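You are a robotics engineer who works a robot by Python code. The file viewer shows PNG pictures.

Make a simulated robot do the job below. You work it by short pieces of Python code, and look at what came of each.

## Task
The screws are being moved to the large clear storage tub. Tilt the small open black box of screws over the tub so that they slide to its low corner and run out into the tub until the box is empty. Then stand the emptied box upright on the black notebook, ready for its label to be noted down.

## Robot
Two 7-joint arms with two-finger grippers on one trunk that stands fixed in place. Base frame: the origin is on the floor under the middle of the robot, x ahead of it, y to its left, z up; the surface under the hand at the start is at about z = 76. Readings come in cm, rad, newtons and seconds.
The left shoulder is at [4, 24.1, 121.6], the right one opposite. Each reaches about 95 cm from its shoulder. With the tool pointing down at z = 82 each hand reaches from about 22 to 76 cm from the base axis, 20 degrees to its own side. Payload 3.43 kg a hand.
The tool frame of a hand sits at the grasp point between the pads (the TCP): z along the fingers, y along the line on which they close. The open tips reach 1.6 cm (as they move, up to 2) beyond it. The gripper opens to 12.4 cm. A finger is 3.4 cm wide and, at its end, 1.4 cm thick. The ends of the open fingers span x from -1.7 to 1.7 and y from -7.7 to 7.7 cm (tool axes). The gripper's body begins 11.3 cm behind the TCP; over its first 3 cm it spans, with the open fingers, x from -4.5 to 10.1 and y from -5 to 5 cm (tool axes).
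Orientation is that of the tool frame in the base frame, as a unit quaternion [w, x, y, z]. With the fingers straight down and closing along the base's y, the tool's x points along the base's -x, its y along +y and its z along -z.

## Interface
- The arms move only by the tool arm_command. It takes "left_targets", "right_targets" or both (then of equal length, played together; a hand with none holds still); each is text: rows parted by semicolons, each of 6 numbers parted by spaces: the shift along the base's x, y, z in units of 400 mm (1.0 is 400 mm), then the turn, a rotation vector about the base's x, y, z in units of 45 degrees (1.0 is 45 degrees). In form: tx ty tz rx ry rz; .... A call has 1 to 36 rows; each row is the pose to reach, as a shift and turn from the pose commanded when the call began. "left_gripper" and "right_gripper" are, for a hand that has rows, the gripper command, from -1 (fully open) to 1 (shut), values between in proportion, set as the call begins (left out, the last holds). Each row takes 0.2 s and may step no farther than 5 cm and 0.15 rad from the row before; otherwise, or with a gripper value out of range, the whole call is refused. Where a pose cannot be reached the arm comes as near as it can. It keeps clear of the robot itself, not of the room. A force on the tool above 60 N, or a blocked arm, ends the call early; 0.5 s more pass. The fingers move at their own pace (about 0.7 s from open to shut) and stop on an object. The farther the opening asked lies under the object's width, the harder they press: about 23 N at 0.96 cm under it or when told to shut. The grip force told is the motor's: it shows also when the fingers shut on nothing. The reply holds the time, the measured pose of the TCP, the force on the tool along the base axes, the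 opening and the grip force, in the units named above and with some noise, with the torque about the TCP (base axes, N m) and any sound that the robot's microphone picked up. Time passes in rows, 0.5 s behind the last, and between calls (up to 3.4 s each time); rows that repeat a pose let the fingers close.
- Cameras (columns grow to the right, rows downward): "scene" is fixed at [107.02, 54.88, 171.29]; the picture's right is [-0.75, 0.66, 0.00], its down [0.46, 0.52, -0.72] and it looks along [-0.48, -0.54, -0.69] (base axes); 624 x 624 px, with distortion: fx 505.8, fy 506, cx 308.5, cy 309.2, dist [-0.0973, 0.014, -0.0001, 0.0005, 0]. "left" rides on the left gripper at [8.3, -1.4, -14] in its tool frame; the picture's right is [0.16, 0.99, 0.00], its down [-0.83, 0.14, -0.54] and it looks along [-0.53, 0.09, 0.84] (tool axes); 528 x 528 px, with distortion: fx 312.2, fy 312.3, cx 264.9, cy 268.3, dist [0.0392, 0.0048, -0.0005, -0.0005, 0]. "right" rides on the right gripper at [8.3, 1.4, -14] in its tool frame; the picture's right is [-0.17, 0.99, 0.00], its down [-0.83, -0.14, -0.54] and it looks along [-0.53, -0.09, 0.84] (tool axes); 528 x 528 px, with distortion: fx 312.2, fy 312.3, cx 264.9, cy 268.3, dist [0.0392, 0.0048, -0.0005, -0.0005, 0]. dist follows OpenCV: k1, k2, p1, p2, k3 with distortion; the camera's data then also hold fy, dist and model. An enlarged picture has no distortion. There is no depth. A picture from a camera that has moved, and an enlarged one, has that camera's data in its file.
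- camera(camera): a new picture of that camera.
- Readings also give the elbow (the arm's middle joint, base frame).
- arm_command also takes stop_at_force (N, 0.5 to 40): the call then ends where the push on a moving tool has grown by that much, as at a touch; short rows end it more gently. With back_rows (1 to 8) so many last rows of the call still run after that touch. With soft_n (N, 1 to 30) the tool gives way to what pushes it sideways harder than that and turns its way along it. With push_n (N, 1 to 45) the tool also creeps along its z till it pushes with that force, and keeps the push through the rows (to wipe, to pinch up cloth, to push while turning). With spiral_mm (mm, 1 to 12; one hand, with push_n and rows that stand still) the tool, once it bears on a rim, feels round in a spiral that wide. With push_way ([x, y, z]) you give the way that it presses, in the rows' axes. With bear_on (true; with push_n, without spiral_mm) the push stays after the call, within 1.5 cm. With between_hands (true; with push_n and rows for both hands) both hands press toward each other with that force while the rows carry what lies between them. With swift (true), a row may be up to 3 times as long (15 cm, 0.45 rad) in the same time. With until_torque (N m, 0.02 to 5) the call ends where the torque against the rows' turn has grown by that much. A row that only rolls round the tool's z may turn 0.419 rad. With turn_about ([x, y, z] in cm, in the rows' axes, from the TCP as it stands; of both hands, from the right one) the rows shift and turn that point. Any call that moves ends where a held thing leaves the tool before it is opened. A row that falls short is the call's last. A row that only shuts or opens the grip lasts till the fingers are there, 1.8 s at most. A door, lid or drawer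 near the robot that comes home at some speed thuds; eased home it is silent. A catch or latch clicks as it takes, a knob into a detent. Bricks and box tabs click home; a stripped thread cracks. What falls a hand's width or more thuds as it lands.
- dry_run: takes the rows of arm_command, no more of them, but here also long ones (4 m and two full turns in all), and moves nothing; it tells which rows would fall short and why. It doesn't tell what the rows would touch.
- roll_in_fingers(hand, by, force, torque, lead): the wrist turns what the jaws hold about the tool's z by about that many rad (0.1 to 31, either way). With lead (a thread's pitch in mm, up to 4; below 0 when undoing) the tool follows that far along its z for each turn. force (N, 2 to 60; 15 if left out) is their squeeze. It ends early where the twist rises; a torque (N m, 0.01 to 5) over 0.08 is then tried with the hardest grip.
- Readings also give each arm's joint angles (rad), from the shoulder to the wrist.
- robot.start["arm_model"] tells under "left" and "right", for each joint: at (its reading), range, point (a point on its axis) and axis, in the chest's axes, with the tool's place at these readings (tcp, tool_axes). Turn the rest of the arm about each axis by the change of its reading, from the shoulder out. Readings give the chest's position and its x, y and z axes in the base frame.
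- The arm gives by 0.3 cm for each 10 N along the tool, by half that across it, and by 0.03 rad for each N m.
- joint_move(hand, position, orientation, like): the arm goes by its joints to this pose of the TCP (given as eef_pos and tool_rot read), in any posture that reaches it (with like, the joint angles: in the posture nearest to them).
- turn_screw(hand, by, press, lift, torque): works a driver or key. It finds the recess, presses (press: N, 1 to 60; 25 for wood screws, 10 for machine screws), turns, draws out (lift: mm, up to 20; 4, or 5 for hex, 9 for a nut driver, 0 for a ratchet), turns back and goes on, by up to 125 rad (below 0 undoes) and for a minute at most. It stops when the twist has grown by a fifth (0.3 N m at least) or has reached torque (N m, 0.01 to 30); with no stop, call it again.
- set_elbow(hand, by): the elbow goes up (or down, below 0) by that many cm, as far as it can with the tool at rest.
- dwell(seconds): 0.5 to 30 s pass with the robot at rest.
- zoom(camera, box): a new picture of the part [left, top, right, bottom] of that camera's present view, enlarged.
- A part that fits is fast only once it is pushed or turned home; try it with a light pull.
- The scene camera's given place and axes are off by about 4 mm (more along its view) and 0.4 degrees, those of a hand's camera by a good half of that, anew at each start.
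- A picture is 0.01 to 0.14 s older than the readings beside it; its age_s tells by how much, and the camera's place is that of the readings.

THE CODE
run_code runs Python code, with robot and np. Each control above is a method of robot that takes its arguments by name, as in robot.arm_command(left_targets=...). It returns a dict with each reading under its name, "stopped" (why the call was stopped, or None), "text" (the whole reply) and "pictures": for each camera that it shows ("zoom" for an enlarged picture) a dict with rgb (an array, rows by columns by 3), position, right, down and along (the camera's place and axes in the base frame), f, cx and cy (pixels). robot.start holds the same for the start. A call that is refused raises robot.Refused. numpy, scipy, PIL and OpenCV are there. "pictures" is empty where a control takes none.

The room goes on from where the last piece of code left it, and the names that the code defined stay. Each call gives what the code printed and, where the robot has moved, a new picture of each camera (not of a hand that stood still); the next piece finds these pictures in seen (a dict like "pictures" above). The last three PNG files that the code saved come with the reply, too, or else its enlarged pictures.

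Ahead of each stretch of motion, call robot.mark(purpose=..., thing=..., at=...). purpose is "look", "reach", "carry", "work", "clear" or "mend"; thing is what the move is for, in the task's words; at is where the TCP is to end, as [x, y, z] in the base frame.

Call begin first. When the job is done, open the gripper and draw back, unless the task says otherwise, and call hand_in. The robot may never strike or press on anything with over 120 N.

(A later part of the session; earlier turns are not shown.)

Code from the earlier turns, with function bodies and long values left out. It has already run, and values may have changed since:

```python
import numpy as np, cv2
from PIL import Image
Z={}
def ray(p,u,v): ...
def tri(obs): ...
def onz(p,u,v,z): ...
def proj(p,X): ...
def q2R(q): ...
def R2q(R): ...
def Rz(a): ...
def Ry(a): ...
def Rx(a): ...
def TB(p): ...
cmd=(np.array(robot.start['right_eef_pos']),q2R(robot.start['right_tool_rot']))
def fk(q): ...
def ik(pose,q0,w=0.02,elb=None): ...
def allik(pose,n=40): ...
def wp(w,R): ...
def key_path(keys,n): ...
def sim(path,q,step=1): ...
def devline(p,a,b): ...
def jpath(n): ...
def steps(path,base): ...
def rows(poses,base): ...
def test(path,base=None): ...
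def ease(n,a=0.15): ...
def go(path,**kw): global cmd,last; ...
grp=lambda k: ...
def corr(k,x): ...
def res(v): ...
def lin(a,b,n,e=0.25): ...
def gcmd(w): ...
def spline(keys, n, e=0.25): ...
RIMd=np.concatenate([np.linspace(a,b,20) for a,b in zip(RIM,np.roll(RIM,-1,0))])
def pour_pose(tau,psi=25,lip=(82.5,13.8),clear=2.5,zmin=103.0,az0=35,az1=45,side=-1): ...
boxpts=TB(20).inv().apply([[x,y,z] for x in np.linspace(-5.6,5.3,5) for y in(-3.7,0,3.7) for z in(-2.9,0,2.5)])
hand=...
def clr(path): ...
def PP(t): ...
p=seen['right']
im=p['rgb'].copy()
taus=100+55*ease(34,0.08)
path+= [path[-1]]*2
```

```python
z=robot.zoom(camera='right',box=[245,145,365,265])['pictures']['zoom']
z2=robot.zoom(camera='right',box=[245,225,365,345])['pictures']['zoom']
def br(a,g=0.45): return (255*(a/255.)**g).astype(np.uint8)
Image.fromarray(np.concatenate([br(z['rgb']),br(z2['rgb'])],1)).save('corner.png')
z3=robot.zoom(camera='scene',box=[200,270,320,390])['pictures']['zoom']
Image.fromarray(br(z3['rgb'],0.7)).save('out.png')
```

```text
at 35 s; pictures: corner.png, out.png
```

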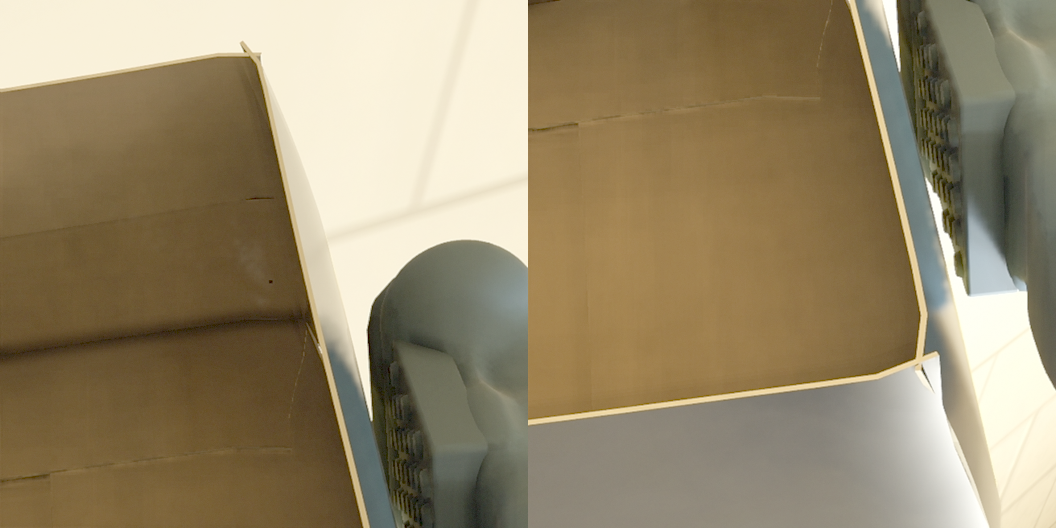

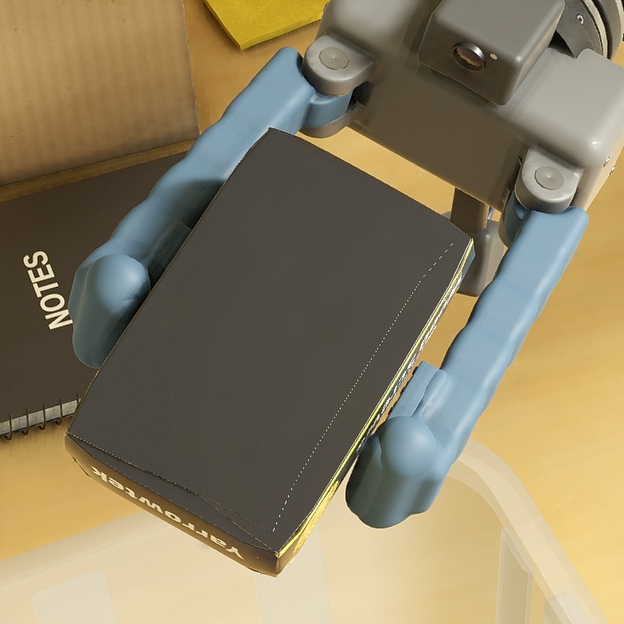

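```python
U=(np.array([75.5,9.5,111.0]),Rz(18)*TB(20))
mid=(np.array([78.5,10.5,115.0]),Rz(23)*Ry(8)*Rx(100)*TB(0))
path=spline([cmd,mid,U],25,0.15);print(steps(path,cmd),clr(path));test(path)
if steps(path,cmd)[1]<0.149:
    robot.mark(purpose='carry',thing='emptied black box',at=U[0].tolist())
    r=go(path)
    u=proj(seen['scene'],U[0]).astype(int)
    z1=robot.zoom(camera='scene',box=[int(u[0]-55),int(u[1]-55),int(u[0]+55),int(u[1]+55)])['pictures']['zoom']
    z2=robot.zoom(camera='right',box=[150,130,390,370])['pictures']['zoom']
    Image.fromarray(br(z1['rgb'],0.6)).save('in1.png');Image.fromarray(br(z2['rgb'],0.6)).save('in2.png')
```

```text
(np.float64(0.41950449909460763), 0.127676139009443) [ 3.9  3.9  4.1  4.4  5.2  6.2  7.5  8.9 10.4 10.7 10.7 10.4 10.2 10.1
  9.8  9.4  9.1  8.8  8.5  8.4  8.3  8.2  8.2  8.2  8.2]
every row is in reach
time_s: 40.6
right_eef_pos: [75.48, 9.45, 111.29]
right_tool_rot: [-0.09, 0.81, 0.126, 0.566]
right_contact_force: [0.4, 0.3, -3.6]
right_wrist_torque: [0.0, 0.01, -0.03]
right_grip_width: 7.21
right_finger_force: 23.3
right_joint angles: [1.658, 0.19, -1.745, 1.461, 0.728, -1.093, -1.349]
right_elbow: [40.72, -27.9, 124.41]
right joints allow a turn about the tool's z of: [4.014, -2.443]
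stopped None cmd [ 75.5   9.5 111. ] rot err [ 0.15  0.13 -0.19]
at 41 s; pictures: scene, right, in1.png, in2.png
```

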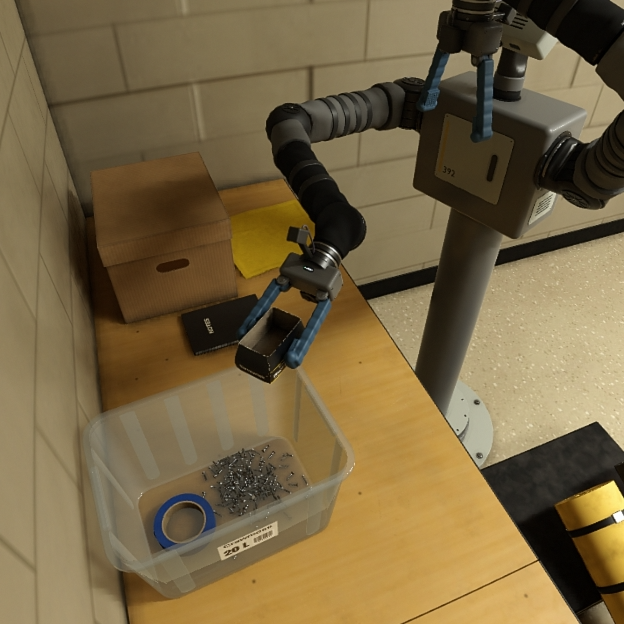

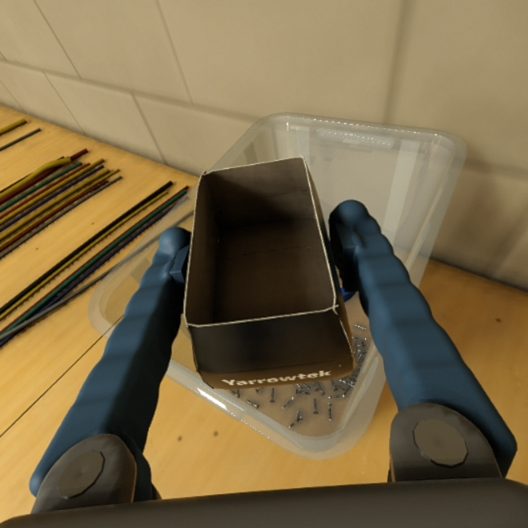

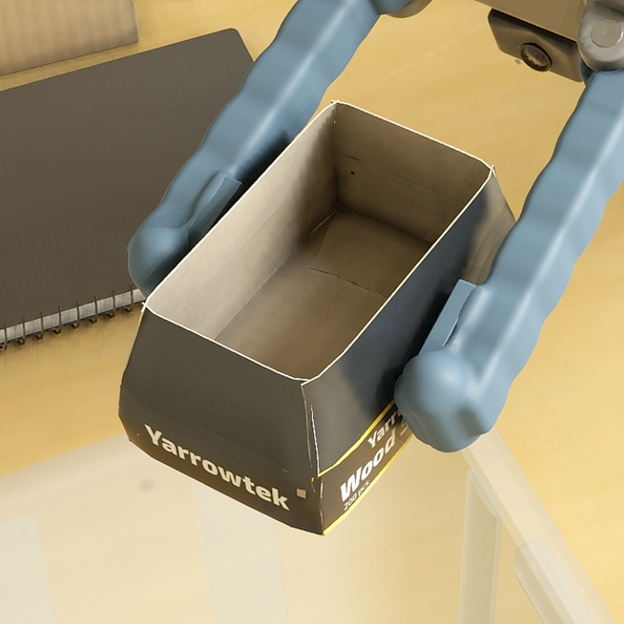

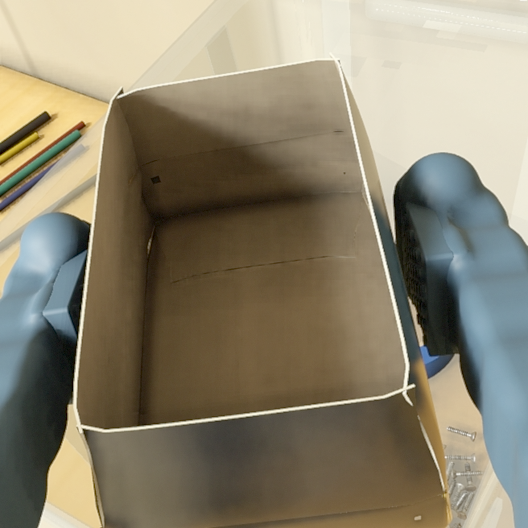

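```python
c0=np.array([52.8,-36.7]);ca=np.array([0.935,-0.354]);cn=np.array([0.354,0.935])
def cdist(X):
    a=(X[:,:2]-c0)@ca;n=(X[:,:2]-c0)@cn
    return np.linalg.norm(np.c_[np.maximum(0,np.maximum(-a,a-33)),np.maximum(0,np.maximum(n,-40-n)),np.maximum(0,X[:,2]-102)],axis=1).min()
RP=Rz(-17)*TB(20)
H=(np.array([62.1,-29.5,81.0]),RP)
path=spline([cmd,((68.5,-3,107.5),Rz(8)*TB(20)),((63.5,-16,98),Rz(-6)*TB(20)),((62.2,-26.5,87.5),Rz(-15.5)*TB(20)),H],24,0.25)
print(steps(path,cmd),clr(path));print([round(cdist(R.apply(np.r_[boxpts,hand])+p),1) for p,R in path])
q=np.array(last['right_joint angles'])
for i,P in enumerate(path):
    q,e=ik(P,q,w=0.3)
    if i%4==3:
        pts=fk(q)[2];print(q,pts[3],'forearm-carton %.0f'%cdist(np.linspace(pts[3],pts[5],10)))
d=robot.dry_run(right_targets=rows(path+[(H[0]-[0,0,2],RP)],cmd))['text'].split('\n')[0];print(d)
```

```text
(np.float64(2.76957897931984), 0.03878436369716016) [ 8.1  7.9  7.7  7.3  6.8  6.1  5.3  4.8  5.6  7.3  9.3 11.  13.  15.2
 17.5 20.  22.5 24.8 27.  27.9 28.6 29.3 29.7 30. ]
[np.float64(36.9), np.float64(36.3), np.float64(35.4), np.float64(33.8), np.float64(32.0), np.float64(30.1), np.float64(28.3), np.float64(26.6), np.float64(24.8), np.float64(23.2), np.float64(21.3), np.float64(19.5), np.float64(17.7), np.float64(16.0), np.float64(14.0), np.float64(12.1), np.float64(10.3), np.float64(8.7), np.float64(7.2), np.float64(6.1), np.float64(5.3), np.float64(4.7), np.float64(4.3), np.float64(4.1)]
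[ 1.64  0.3  -1.75  1.64  0.71 -1.25 -1.24] [ 39.8  -32.05 123.53] forearm-carton 25
[ 1.59  0.49 -1.76  1.92  0.7  -1.51 -1.05] [ 37.7  -38.74 121.44] forearm-carton 23
[ 1.46  0.63 -1.81  2.06  0.63 -1.72 -0.86] [ 35.12 -43.22 117.48] forearm-carton 20
[ 1.34  0.75 -1.88  2.06  0.5  -1.76 -0.73] [ 31.84 -46.92 114.06] forearm-carton 19
[ 1.22  0.79 -1.95  1.92  0.34 -1.71 -0.6 ] [ 29.67 -48.17 110.9 ] forearm-carton 18
[ 1.15  0.77 -1.99  1.8   0.25 -1.64 -0.53] [ 29.3  -47.61 108.92] forearm-carton 17
every row is in reach
at 41 s; pictures: scene
```

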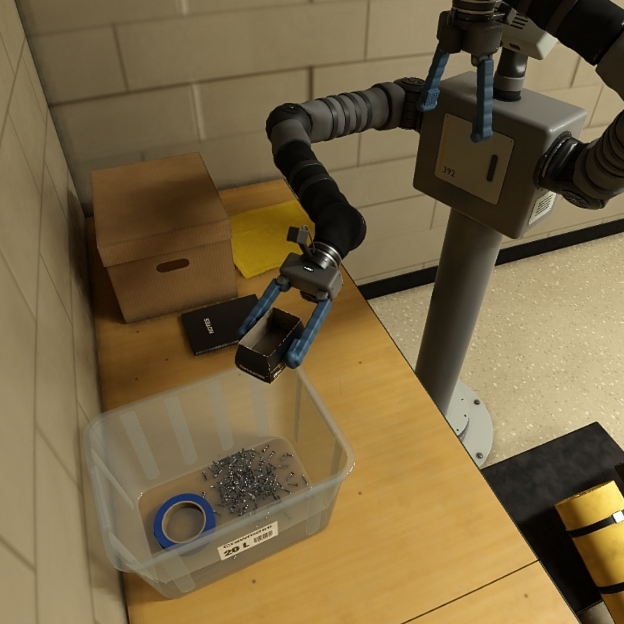

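```python
robot.mark(purpose='carry',thing='emptied black box',at=[62.1,-29.5,79.6])
r=go(path)
if r['stopped'] is None:
    down=[(H[0]-[0,0,dz],RP) for dz in (0.4,0.8,1.1,1.35,1.55,1.75,1.95,2.15)]
    r=go(down,stop_at_force=3)
u=proj(seen['scene'],[62,-29.5,80]).astype(int)
z1=robot.zoom(camera='scene',box=[int(u[0]-60),int(u[1]-60),int(u[0]+60),int(u[1]+60)])['pictures']['zoom']
```

```text
time_s: 46.0
right_eef_pos: [61.97, -29.53, 81.13]
right_tool_rot: [0.085, 0.811, -0.122, 0.566]
right_contact_force: [-0.4, -0.7, -3.8]
right_wrist_torque: [-0.01, -0.03, 0.0]
right_grip_width: 7.21
right_finger_force: 22.9
right_joint angles: [1.154, 0.775, -1.986, 1.806, 0.248, -1.641, -0.536]
right_elbow: [29.07, -47.78, 109.07]
right joints allow a turn about the tool's z of: [5.585, -2.793]
stopped None cmd [ 62.1 -29.5  81. ] rot err [ 0.07  0.17 -0.1 ]
time_s: 47.8
right_eef_pos: [62.04, -29.49, 79.87]
right_tool_rot: [0.085, 0.811, -0.122, 0.566]
right_contact_force: [-0.6, 0.8, -2.0]
right_wrist_torque: [0.03, -0.07, -0.01]
right_grip_width: 7.21
right_finger_force: 22.9
right_joint angles: [1.145, 0.757, -2.005, 1.775, 0.234, -1.632, -0.511]
right_elbow: [29.36, -47.41, 108.51]
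right joints allow a turn about the tool's z of: [5.585, -2.793]
stopped in row 6 (right hand): the force on the tool changed by as much as was asked; the commanded pose now lies on the row's line, as far along as the tool got
stopped stopped in row 6 (right hand): the force on the tool changed by as much as was asked; the commanded pose now lies on the row's line, as far along as the tool got cmd [ 62.04 -29.49  79.87] rot err [0. 0. 0.]
at 48 s; pictures: scene, right, 071_zoom.png
```

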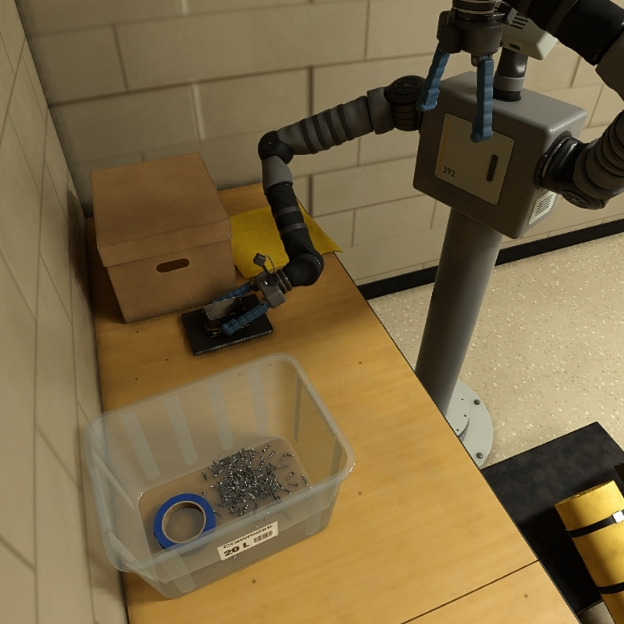

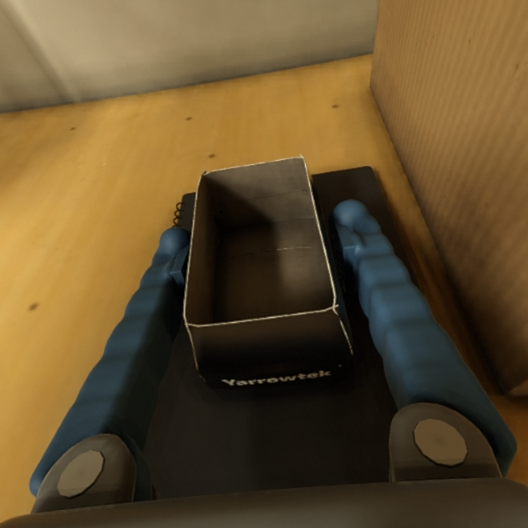

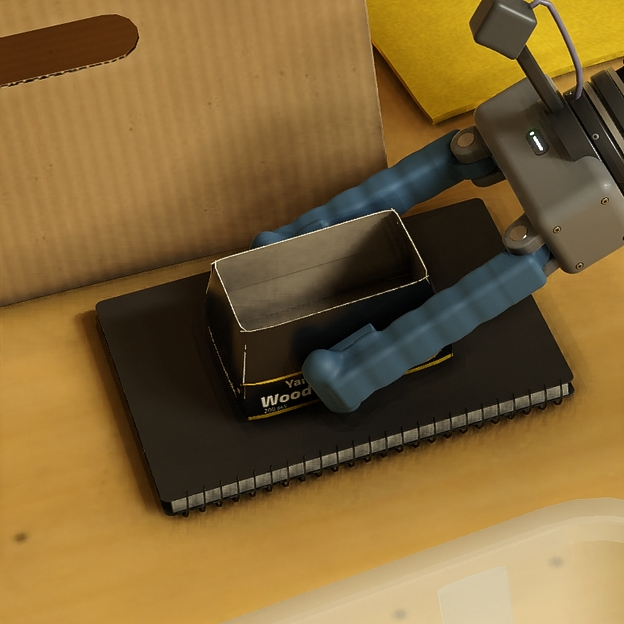

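```python
robot.mark(purpose='clear',thing='emptied black box',at=[48.5,-23.0,90.0])
r=go([cmd],right_gripper=gcmd(10.0))
if r['right_grip_width']>9.3:
    b=Rz(-17).apply([-1,0,0]);p0=cmd[0].copy()
    path=spline([cmd,(p0+4*b+[0,0,3],RP),(p0+9*b+[0,0.5,6.8],RP),((48.5,-23.0,90.0),RP)],10,0.3)
    print(steps(path,cmd));test(path)
    r=go(path)
z1=robot.zoom(camera='scene',box=[170,260,290,380])['pictures']['zoom']
z2=robot.zoom(camera='scene',box=[70,330,390,624])['pictures']['zoom']
```

```text
time_s: 48.4
right_eef_pos: [62.06, -29.49, 79.9]
right_tool_rot: [0.085, 0.81, -0.122, 0.567]
right_contact_force: [0.0, -0.9, 0.3]
right_mean force: [0.13, -0.01, -1.5]
right_wrist_torque: [0.0, 0.04, 0.0]
right_grip_width: 10.02
right_finger_force: 0.0
right_joint angles: [1.143, 0.757, -2.005, 1.773, 0.234, -1.632, -0.511]
right_elbow: [29.36, -47.41, 108.51]
right joints allow a turn about the tool's z of: [5.585, -2.793]
stopped None cmd [ 62.04 -29.49  79.87] rot err [-0.02 -0.16 -0.  ]
(np.float64(2.338447605416439), 0.0015917359076789489)
every row is in reach
time_s: 50.8
right_eef_pos: [48.5, -22.9, 89.95]
right_tool_rot: [0.085, 0.811, -0.122, 0.566]
right_contact_force: [0.0, 0.2, 0.1]
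right_wrist_torque: [0.03, 0.01, -0.01]
right_grip_width: 10.02
right_finger_force: 0.1
right_joint angles: [0.955, 0.826, -1.772, 2.334, 0.501, -2.314, -0.457]
right_elbow: [25.92, -49.04, 105.59]
right joints allow a turn about the tool's z of: [5.411, -3.316]
stopped None cmd [ 48.5 -23.   90. ] rot err [ 0.07  0.17 -0.1 ]
at 51 s; pictures: scene, right, 076_zoom.png, 077_zoom.png
```

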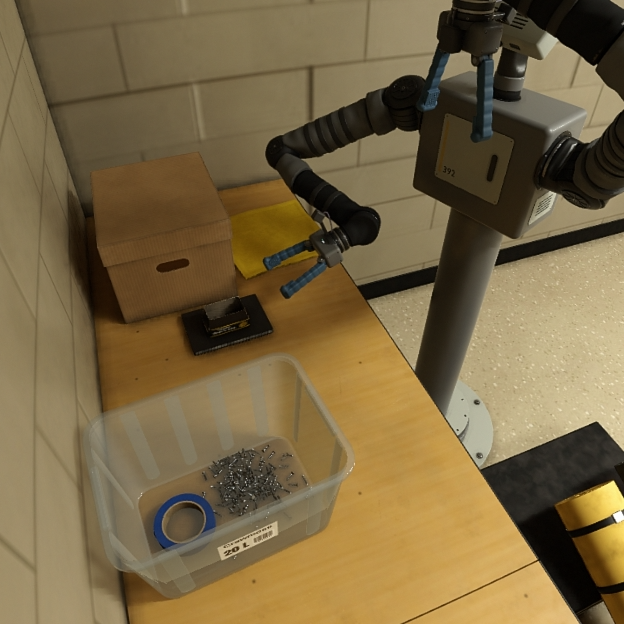

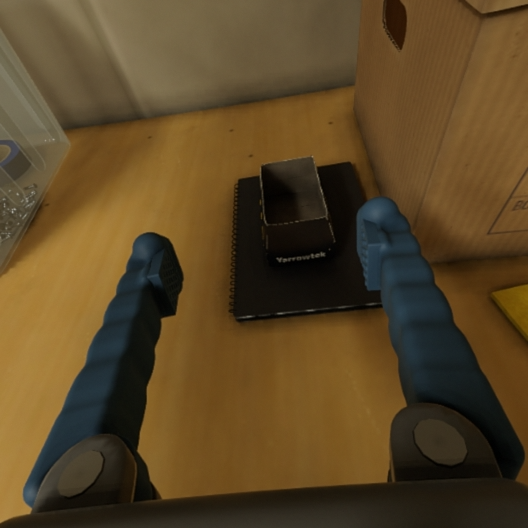

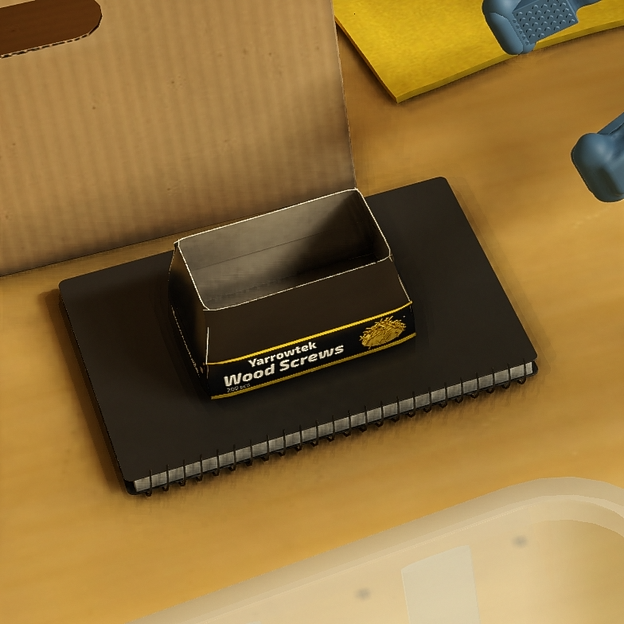

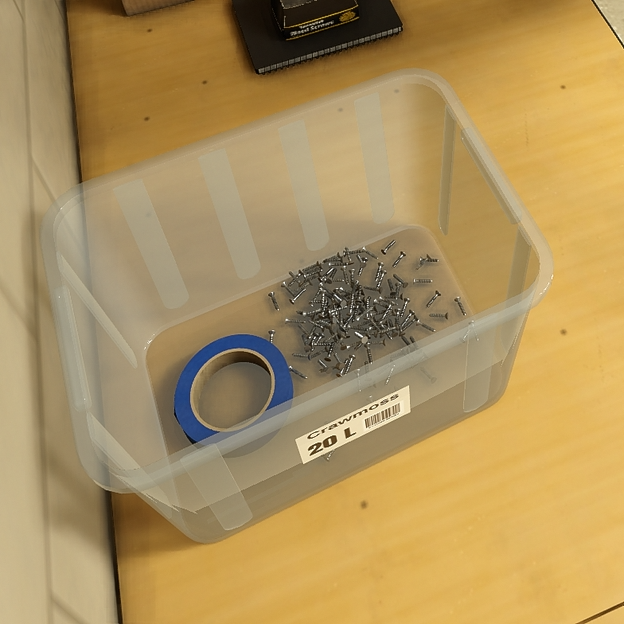

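Request:
hand_in()

```text
Handed in.
```

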